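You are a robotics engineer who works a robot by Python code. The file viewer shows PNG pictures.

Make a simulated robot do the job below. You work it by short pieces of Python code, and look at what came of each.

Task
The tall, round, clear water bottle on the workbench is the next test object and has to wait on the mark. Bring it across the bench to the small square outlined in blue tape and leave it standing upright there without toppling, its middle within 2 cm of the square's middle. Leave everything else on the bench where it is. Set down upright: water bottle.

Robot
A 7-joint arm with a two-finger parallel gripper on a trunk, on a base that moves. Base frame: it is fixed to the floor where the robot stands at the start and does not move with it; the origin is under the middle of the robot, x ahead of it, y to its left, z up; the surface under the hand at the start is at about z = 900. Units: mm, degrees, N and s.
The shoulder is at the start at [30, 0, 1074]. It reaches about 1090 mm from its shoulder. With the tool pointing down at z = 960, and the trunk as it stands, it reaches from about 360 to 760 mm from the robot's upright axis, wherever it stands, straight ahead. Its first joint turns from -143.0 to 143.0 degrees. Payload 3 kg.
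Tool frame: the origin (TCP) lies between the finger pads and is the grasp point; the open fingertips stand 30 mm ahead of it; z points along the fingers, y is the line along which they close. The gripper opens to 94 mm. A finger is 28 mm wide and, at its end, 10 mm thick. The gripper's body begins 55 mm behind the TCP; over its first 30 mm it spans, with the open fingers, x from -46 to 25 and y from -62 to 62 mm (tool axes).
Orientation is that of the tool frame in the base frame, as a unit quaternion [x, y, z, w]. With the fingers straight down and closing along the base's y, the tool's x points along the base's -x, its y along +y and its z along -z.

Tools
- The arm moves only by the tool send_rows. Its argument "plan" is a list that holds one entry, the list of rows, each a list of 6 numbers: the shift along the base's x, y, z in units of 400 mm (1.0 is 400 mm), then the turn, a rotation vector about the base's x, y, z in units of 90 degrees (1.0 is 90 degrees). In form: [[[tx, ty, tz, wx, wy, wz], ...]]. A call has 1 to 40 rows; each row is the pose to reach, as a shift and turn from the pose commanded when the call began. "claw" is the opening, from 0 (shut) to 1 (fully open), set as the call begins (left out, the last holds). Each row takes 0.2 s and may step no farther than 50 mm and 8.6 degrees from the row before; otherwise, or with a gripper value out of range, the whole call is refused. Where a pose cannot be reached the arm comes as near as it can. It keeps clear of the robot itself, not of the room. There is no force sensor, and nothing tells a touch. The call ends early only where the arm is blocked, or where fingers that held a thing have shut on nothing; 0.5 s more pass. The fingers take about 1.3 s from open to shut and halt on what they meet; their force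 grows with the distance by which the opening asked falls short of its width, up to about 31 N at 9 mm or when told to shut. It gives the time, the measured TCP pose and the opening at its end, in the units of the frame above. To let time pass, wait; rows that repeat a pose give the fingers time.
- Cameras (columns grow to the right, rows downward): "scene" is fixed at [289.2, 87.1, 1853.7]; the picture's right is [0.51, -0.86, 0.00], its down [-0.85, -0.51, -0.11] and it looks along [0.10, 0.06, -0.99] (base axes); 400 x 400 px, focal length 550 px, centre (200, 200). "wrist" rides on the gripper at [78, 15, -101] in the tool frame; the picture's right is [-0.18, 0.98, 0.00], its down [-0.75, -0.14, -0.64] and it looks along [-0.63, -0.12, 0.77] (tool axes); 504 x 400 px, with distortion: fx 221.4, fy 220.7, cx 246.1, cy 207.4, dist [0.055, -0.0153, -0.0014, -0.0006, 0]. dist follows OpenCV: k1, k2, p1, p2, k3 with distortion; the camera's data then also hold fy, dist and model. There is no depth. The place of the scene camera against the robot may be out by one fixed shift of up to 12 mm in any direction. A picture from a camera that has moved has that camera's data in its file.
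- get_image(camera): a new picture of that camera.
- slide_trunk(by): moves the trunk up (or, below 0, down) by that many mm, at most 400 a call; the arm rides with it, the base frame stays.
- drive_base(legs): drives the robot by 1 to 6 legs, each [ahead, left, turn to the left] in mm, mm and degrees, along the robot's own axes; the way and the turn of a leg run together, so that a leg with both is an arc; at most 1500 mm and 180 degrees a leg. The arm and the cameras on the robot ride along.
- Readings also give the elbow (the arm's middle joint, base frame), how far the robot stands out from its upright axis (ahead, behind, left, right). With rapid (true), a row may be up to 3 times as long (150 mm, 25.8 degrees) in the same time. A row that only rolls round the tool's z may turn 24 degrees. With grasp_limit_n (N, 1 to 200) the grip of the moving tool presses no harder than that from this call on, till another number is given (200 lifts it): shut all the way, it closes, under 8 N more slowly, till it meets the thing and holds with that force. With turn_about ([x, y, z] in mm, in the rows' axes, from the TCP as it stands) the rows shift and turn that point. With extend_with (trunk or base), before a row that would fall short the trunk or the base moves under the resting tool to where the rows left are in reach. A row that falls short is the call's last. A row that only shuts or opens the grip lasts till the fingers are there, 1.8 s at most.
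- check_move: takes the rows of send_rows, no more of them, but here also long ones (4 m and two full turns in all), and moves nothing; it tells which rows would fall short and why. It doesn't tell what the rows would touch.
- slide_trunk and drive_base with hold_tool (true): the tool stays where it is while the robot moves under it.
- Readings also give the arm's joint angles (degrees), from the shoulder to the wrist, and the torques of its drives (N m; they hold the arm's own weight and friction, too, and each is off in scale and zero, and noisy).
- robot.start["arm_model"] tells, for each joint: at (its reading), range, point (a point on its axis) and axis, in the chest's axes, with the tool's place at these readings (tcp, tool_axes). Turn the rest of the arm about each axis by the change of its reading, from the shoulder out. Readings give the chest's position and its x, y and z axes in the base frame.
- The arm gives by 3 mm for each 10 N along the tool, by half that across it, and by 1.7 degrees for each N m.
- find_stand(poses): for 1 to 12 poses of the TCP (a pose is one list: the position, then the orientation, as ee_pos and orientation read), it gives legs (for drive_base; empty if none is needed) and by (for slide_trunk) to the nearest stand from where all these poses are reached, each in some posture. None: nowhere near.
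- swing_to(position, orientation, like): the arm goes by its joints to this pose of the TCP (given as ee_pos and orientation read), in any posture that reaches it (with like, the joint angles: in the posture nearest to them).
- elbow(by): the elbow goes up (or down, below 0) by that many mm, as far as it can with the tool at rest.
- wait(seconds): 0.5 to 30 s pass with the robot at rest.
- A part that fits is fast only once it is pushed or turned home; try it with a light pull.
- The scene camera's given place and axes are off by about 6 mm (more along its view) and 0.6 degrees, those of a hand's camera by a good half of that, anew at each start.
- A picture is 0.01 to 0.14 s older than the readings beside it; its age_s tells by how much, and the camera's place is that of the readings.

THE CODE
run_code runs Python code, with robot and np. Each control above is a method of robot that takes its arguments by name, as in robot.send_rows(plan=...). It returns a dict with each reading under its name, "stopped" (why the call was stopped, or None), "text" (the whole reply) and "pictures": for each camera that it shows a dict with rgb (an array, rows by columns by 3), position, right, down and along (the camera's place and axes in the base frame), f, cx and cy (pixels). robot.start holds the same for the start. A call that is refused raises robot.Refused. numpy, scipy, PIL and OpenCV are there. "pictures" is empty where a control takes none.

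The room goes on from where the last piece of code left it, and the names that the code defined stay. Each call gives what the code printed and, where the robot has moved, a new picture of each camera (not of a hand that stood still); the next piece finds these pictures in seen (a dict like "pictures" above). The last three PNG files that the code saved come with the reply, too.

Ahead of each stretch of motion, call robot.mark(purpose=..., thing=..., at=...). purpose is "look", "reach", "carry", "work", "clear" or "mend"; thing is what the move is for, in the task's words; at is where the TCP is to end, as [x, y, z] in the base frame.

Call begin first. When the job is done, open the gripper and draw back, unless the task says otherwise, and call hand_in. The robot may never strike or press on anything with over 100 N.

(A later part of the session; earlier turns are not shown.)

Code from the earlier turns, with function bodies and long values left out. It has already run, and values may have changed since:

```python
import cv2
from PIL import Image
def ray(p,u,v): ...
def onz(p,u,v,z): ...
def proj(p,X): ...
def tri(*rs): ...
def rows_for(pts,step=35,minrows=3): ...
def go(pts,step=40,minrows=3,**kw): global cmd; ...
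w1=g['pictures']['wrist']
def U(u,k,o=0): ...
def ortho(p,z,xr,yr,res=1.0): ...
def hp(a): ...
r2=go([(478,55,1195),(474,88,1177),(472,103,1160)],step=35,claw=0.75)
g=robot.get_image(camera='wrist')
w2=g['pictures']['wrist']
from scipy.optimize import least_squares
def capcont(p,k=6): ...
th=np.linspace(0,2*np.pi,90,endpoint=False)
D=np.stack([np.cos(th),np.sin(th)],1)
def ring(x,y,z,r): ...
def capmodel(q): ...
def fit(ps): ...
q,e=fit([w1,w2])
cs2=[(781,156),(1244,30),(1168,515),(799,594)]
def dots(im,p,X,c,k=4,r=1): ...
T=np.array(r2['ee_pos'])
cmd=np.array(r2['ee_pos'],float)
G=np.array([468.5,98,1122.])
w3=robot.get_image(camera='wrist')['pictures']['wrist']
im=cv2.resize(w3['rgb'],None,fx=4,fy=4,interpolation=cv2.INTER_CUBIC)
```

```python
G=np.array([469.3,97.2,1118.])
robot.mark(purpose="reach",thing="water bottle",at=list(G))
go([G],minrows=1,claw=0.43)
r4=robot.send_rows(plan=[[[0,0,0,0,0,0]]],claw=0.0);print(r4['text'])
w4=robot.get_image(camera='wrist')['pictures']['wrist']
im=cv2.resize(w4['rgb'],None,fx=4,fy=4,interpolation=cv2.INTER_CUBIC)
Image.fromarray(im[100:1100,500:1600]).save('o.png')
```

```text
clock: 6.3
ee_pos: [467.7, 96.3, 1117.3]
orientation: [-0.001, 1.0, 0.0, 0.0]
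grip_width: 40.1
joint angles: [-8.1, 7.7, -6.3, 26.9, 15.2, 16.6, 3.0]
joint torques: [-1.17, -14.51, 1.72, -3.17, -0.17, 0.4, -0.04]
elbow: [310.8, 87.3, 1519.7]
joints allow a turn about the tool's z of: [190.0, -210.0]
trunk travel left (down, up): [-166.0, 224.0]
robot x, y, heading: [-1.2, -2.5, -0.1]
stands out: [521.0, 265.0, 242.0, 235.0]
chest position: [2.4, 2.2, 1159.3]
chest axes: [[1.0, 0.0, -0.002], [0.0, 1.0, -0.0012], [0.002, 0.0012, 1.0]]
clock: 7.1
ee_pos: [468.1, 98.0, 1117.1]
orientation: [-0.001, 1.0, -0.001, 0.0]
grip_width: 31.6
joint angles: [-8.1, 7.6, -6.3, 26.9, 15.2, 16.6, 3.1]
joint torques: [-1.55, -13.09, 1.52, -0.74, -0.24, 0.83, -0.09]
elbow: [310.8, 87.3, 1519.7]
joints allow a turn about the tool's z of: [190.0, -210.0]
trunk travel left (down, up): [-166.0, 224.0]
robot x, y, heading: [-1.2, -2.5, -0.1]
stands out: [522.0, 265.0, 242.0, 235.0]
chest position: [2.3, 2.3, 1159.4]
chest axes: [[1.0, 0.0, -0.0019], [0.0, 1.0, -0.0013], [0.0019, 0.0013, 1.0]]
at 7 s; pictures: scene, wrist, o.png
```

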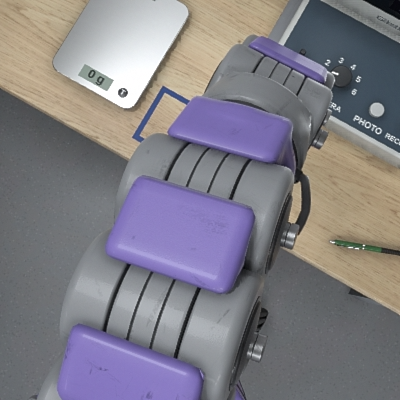

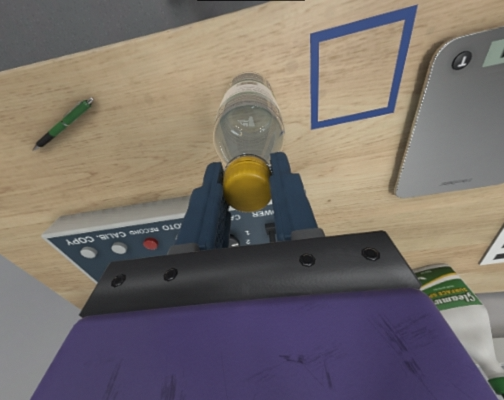

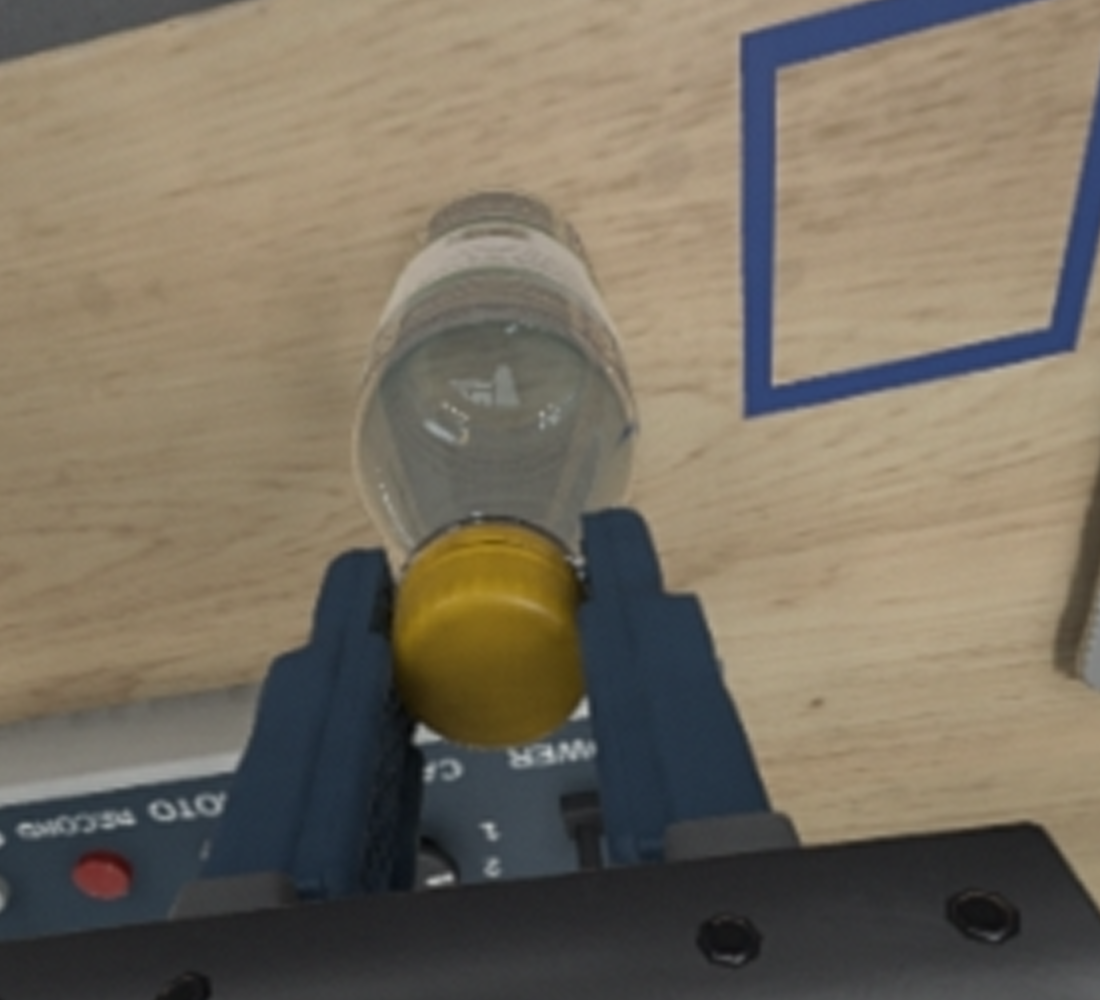

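```python
E=G+[0.5,135.5,0]
robot.mark(purpose="carry",thing="water bottle",at=list(E+[0,0,14]))
B=[G,G+[0,0,55],E+[0,0,55],E+[0,0,14]]
pts=[(1-t)**3*B[0]+3*t*(1-t)**2*B[1]+3*t*t*(1-t)*B[2]+t**3*B[3] for t in np.linspace(0,1,60)[1:]]
r5=go(pts,step=20)
w5=robot.get_image(camera='wrist')['pictures']['wrist']
im=cv2.resize(w5['rgb'],None,fx=4,fy=4,interpolation=cv2.INTER_CUBIC)
Image.fromarray(im[100:1100,500:1600]).save('o.png')
```

```text
clock: 10.0
ee_pos: [469.4, 232.5, 1131.1]
orientation: [0.0, 1.0, 0.0, 0.0]
grip_width: 31.6
joint angles: [-17.6, 9.3, -11.2, 23.2, 23.1, 19.9, 16.4]
joint torques: [-2.05, -22.79, 3.53, -7.22, -0.08, 0.16, -0.14]
elbow: [296.3, 177.0, 1510.6]
joints allow a turn about the tool's z of: [160.0, -220.0]
trunk travel left (down, up): [-166.0, 224.0]
robot x, y, heading: [-1.2, -2.5, -0.1]
stands out: [531.0, 265.0, 289.0, 235.0]
chest position: [3.0, 3.1, 1158.5]
chest axes: [[1.0, 0.0, -0.0024], [0.0, 1.0, -0.0023], [0.0024, 0.0023, 1.0]]
at 10 s; pictures: scene, wrist, o.png
```

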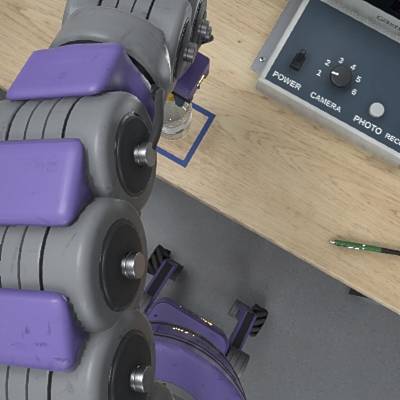

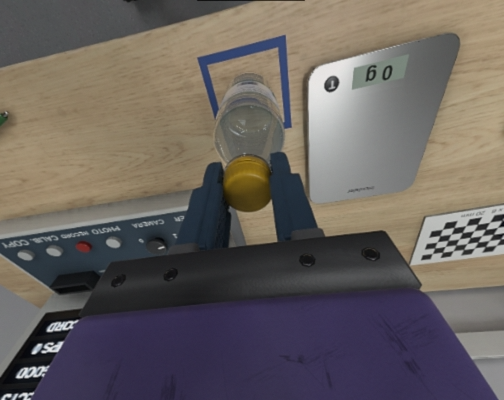

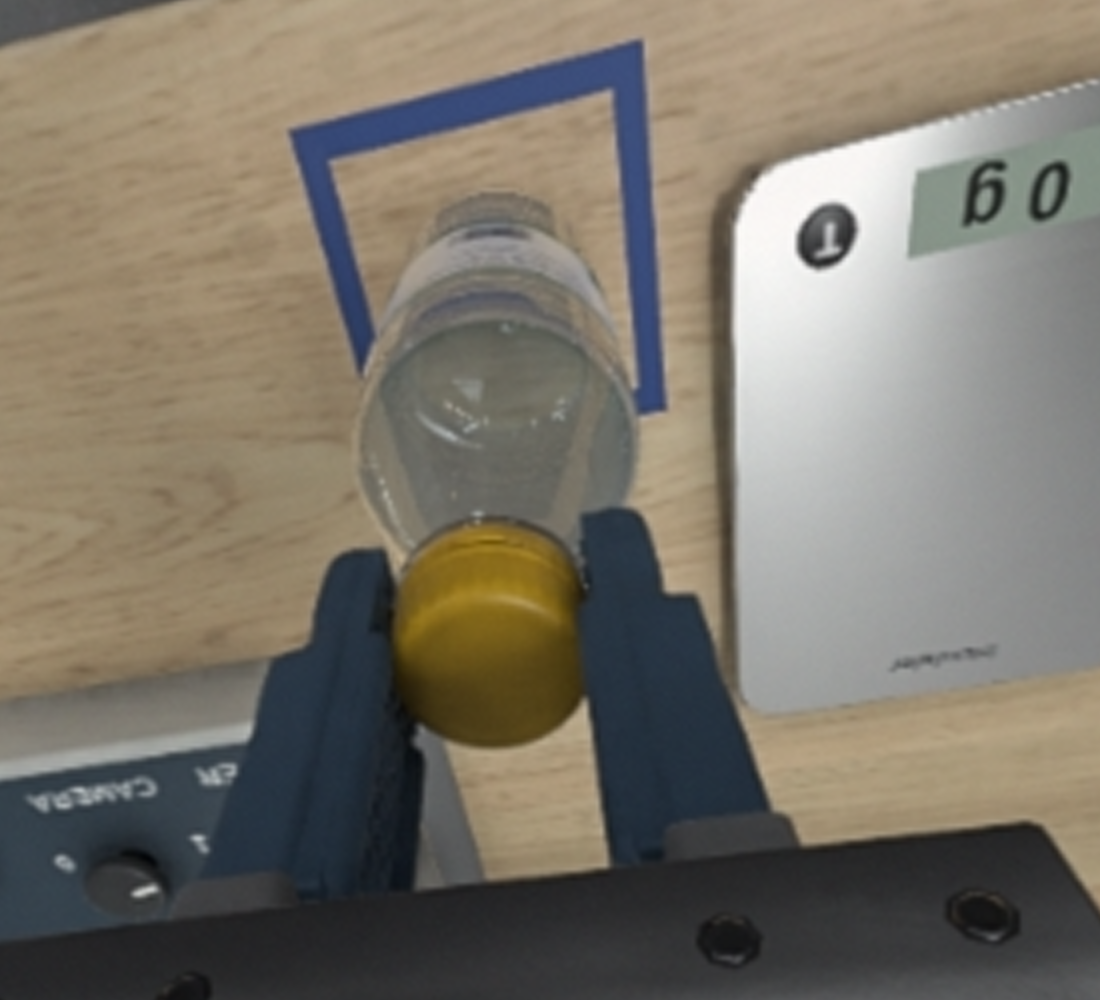

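```python
c=[onz(w5,U(u+500,4),U(v+100,4),896) for u,v in [(289,130),(666,409)]]
print('square',np.mean(c,0))
robot.mark(purpose="carry",thing="water bottle",at=list(E+[0,0,-1.5]))
r6=go([E+[0,0,-1.5]],minrows=5)
w6=robot.get_image(camera='wrist')['pictures']['wrist']
im=cv2.resize(w6['rgb'],None,fx=4,fy=4,interpolation=cv2.INTER_CUBIC)
Image.fromarray(im[100:1100,500:1600]).save('o.png')
for w in (w4,w5,w6): print(np.round(capcont(w).mean(0),2).tolist())
```

```text
square [469.8 235.2 896. ]
clock: 11.2
ee_pos: [468.5, 232.6, 1118.7]
orientation: [-0.001, 1.0, -0.001, 0.0]
grip_width: 31.6
joint angles: [-18.1, 9.6, -11.2, 23.5, 23.3, 19.1, 16.2]
joint torques: [-1.75, -10.75, 2.48, 0.55, -0.07, 0.89, -0.05]
elbow: [299.3, 181.3, 1500.8]
joints allow a turn about the tool's z of: [160.0, -220.0]
trunk travel left (down, up): [-166.0, 224.0]
robot x, y, heading: [-1.1, -2.5, -0.1]
stands out: [530.0, 265.0, 290.0, 235.0]
chest position: [2.5, 3.0, 1158.6]
chest axes: [[1.0, 0.0, -0.0019], [0.0, 1.0, -0.0022], [0.0019, 0.0022, 1.0]]
[247.8, 183.19]
[248.68, 187.25]
[248.51, 188.37]
at 11 s; pictures: scene, wrist, o.png
```

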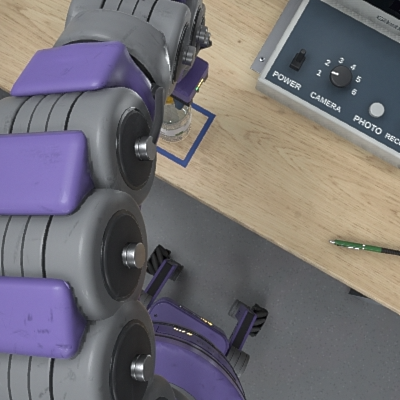

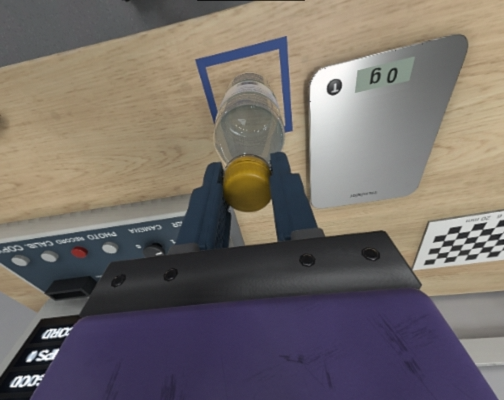

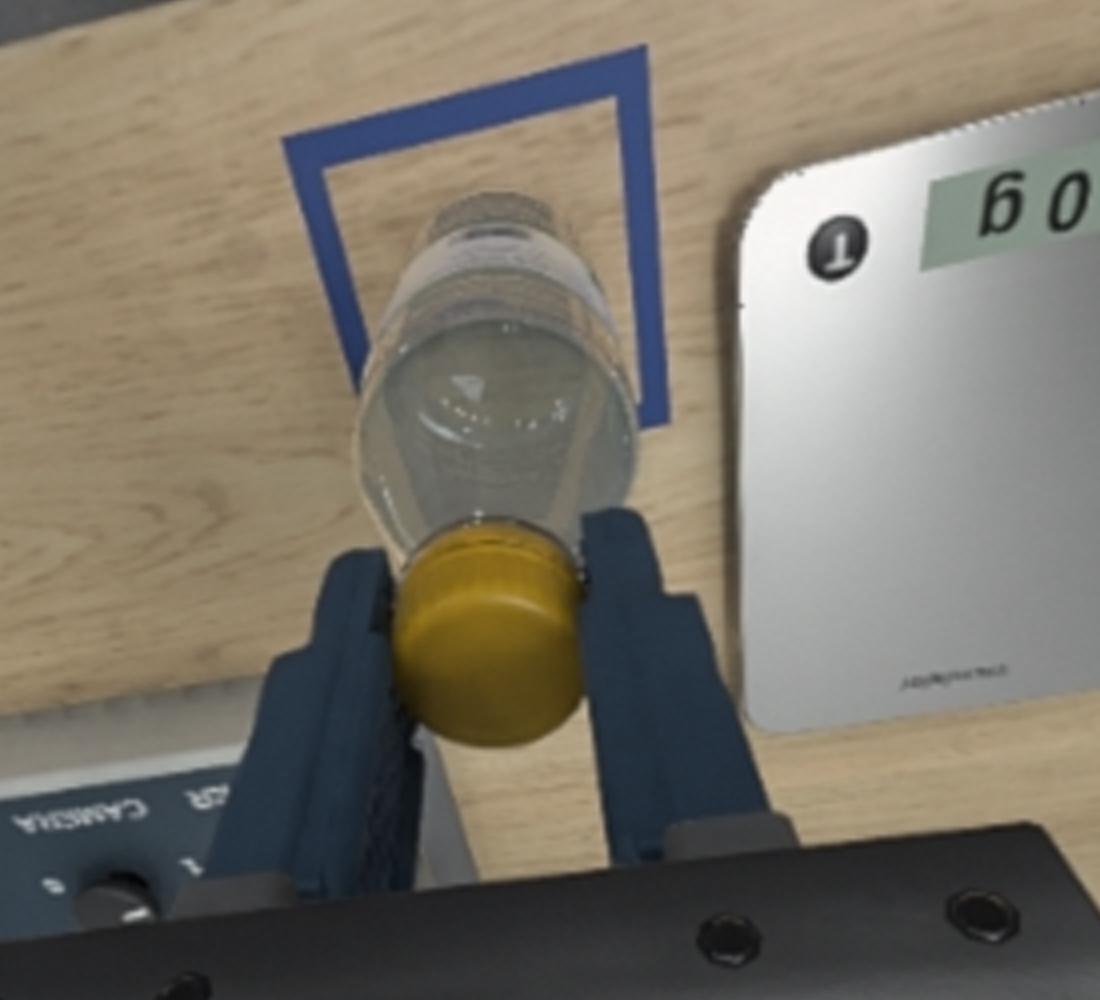

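```python
top=cmd+[0,0,115]
robot.mark(purpose="clear",thing="water bottle",at=list(top))
r=robot.send_rows(plan=[[[0,0,0,0,0,0]]],claw=0.6);print(r['grip_width'],r['ee_pos'],r['stopped'])
assert r['grip_width']>48
r7=go([top],step=30,claw=1.0)
w7=robot.get_image(camera='wrist')['pictures']['wrist']
s7=robot.get_image(camera='scene')['pictures']['scene']
im=cv2.resize(w7['rgb'],None,fx=6,fy=6,interpolation=cv2.INTER_CUBIC)
sup=(capcont(w7)@D.T).max(0)
o=least_squares(lambda a:(proj(w7,capmodel([a[0],a[1],1106,15.6,18.5]))@D.T).max(0)-sup,[470,234]);print('cap',o.x,np.abs(o.fun).max())
dots(im,w7,ring(470.3,234.8,900,31),(0,255,0),k=6)
Image.fromarray(im[0:900,950:1950]).save('o.png')
Image.fromarray(s7['rgb']).resize((1000,1000),Image.LANCZOS).save('s.png')
```

```text
56.4 [467.7, 232.7, 1115.6] None
clock: 13.7
ee_pos: [470.0, 232.9, 1229.4]
orientation: [-0.001, 1.0, -0.002, -0.001]
grip_width: 94.0
joint angles: [-14.5, 7.5, -11.3, 19.7, 21.2, 26.0, 18.9]
joint torques: [-1.85, -15.24, 4.12, -4.39, -0.07, 0.49, -0.11]
elbow: [270.6, 163.0, 1557.8]
joints allow a turn about the tool's z of: [160.0, -210.0]
trunk travel left (down, up): [-166.0, 224.0]
robot x, y, heading: [-1.2, -2.5, -0.1]
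stands out: [534.0, 265.0, 295.0, 235.0]
chest position: [2.5, 2.7, 1158.5]
chest axes: [[1.0, 0.0, -0.002], [0.0, 1.0, -0.002], [0.002, 0.002, 1.0]]
cap [496.2 455. ] 8.7234156929797
at 14 s; pictures: scene, wrist, o.png, s.png
```

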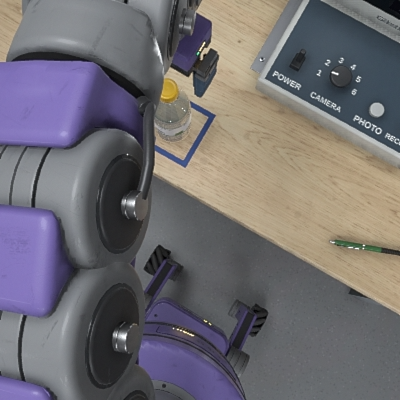

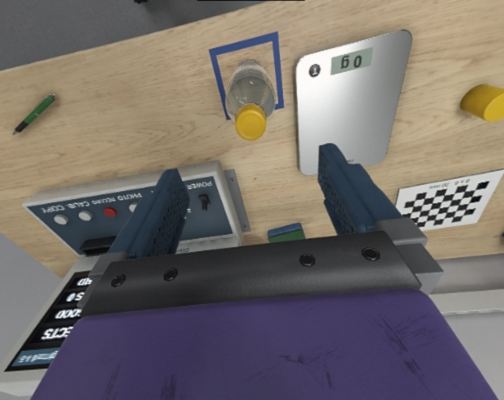

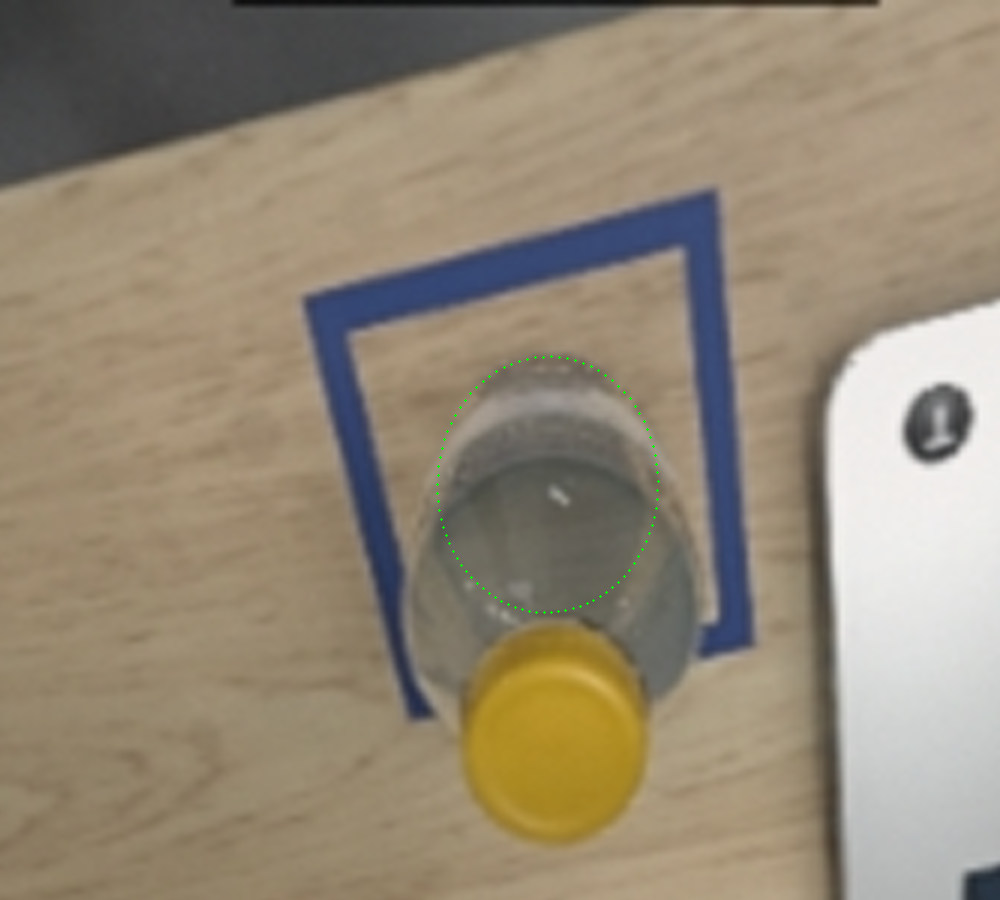

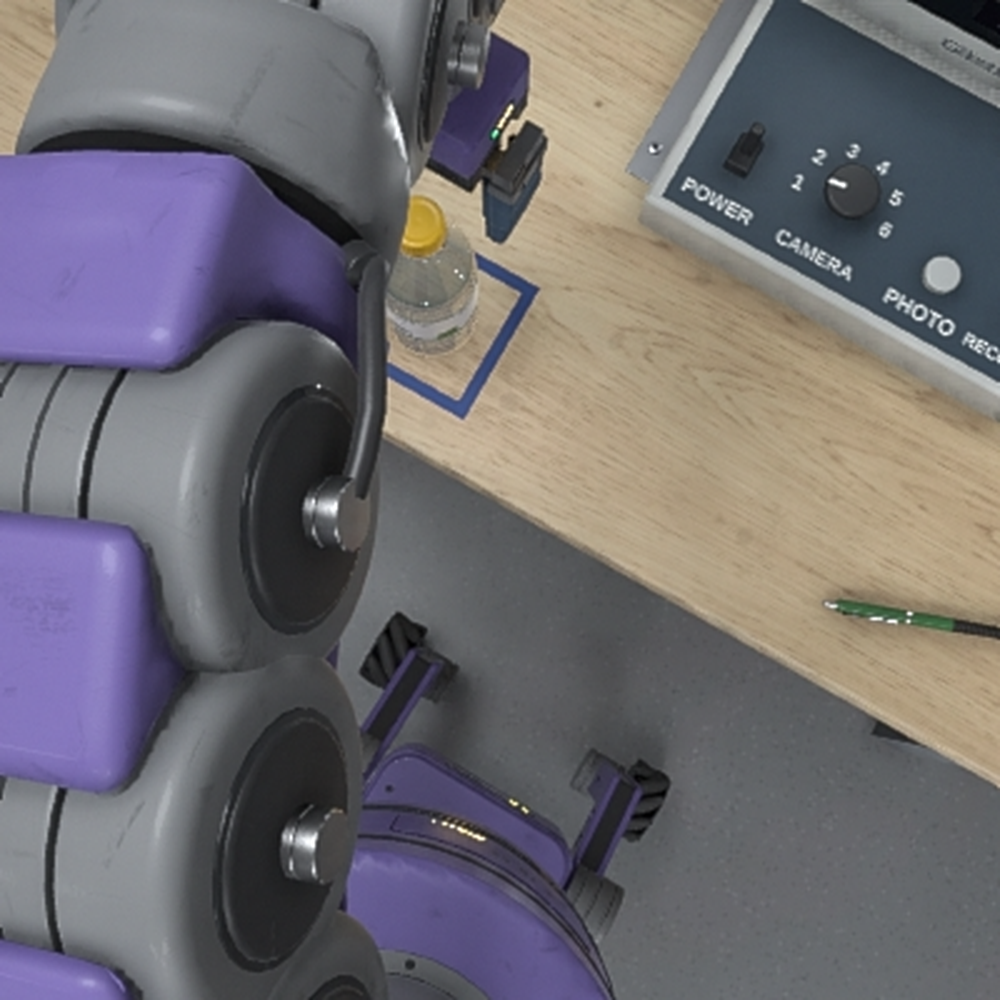

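```python
w8=dict(robot.get_image(camera='wrist')['pictures']['wrist']);a=w8['rgb'].copy();a[:,350:]=0;w8['rgb']=a
sup=(capcont(w8)@D.T).max(0)
o=least_squares(lambda a:(proj(w8,capmodel([a[0],a[1],1106,15.6,18.5]))@D.T).max(0)-sup,[470,234])
P=np.array([onz(w8,U(u+950,6),U(v,6),896) for u,v in [(302,298),(718,187),(755,645),(408,721)]])
print('cap',o.x,np.abs(o.fun).max(),'square',P.mean(0),'off',np.linalg.norm(o.x-P.mean(0)[:2]))
```

```text
cap [470.4 234.9] 0.8030796267316305 square [469.6 234.4 896. ] off 0.9454200965052283
at 14 s; pictures: none, as the robot has not moved
```

Request:
hand_in()

```text
Handed in.
```

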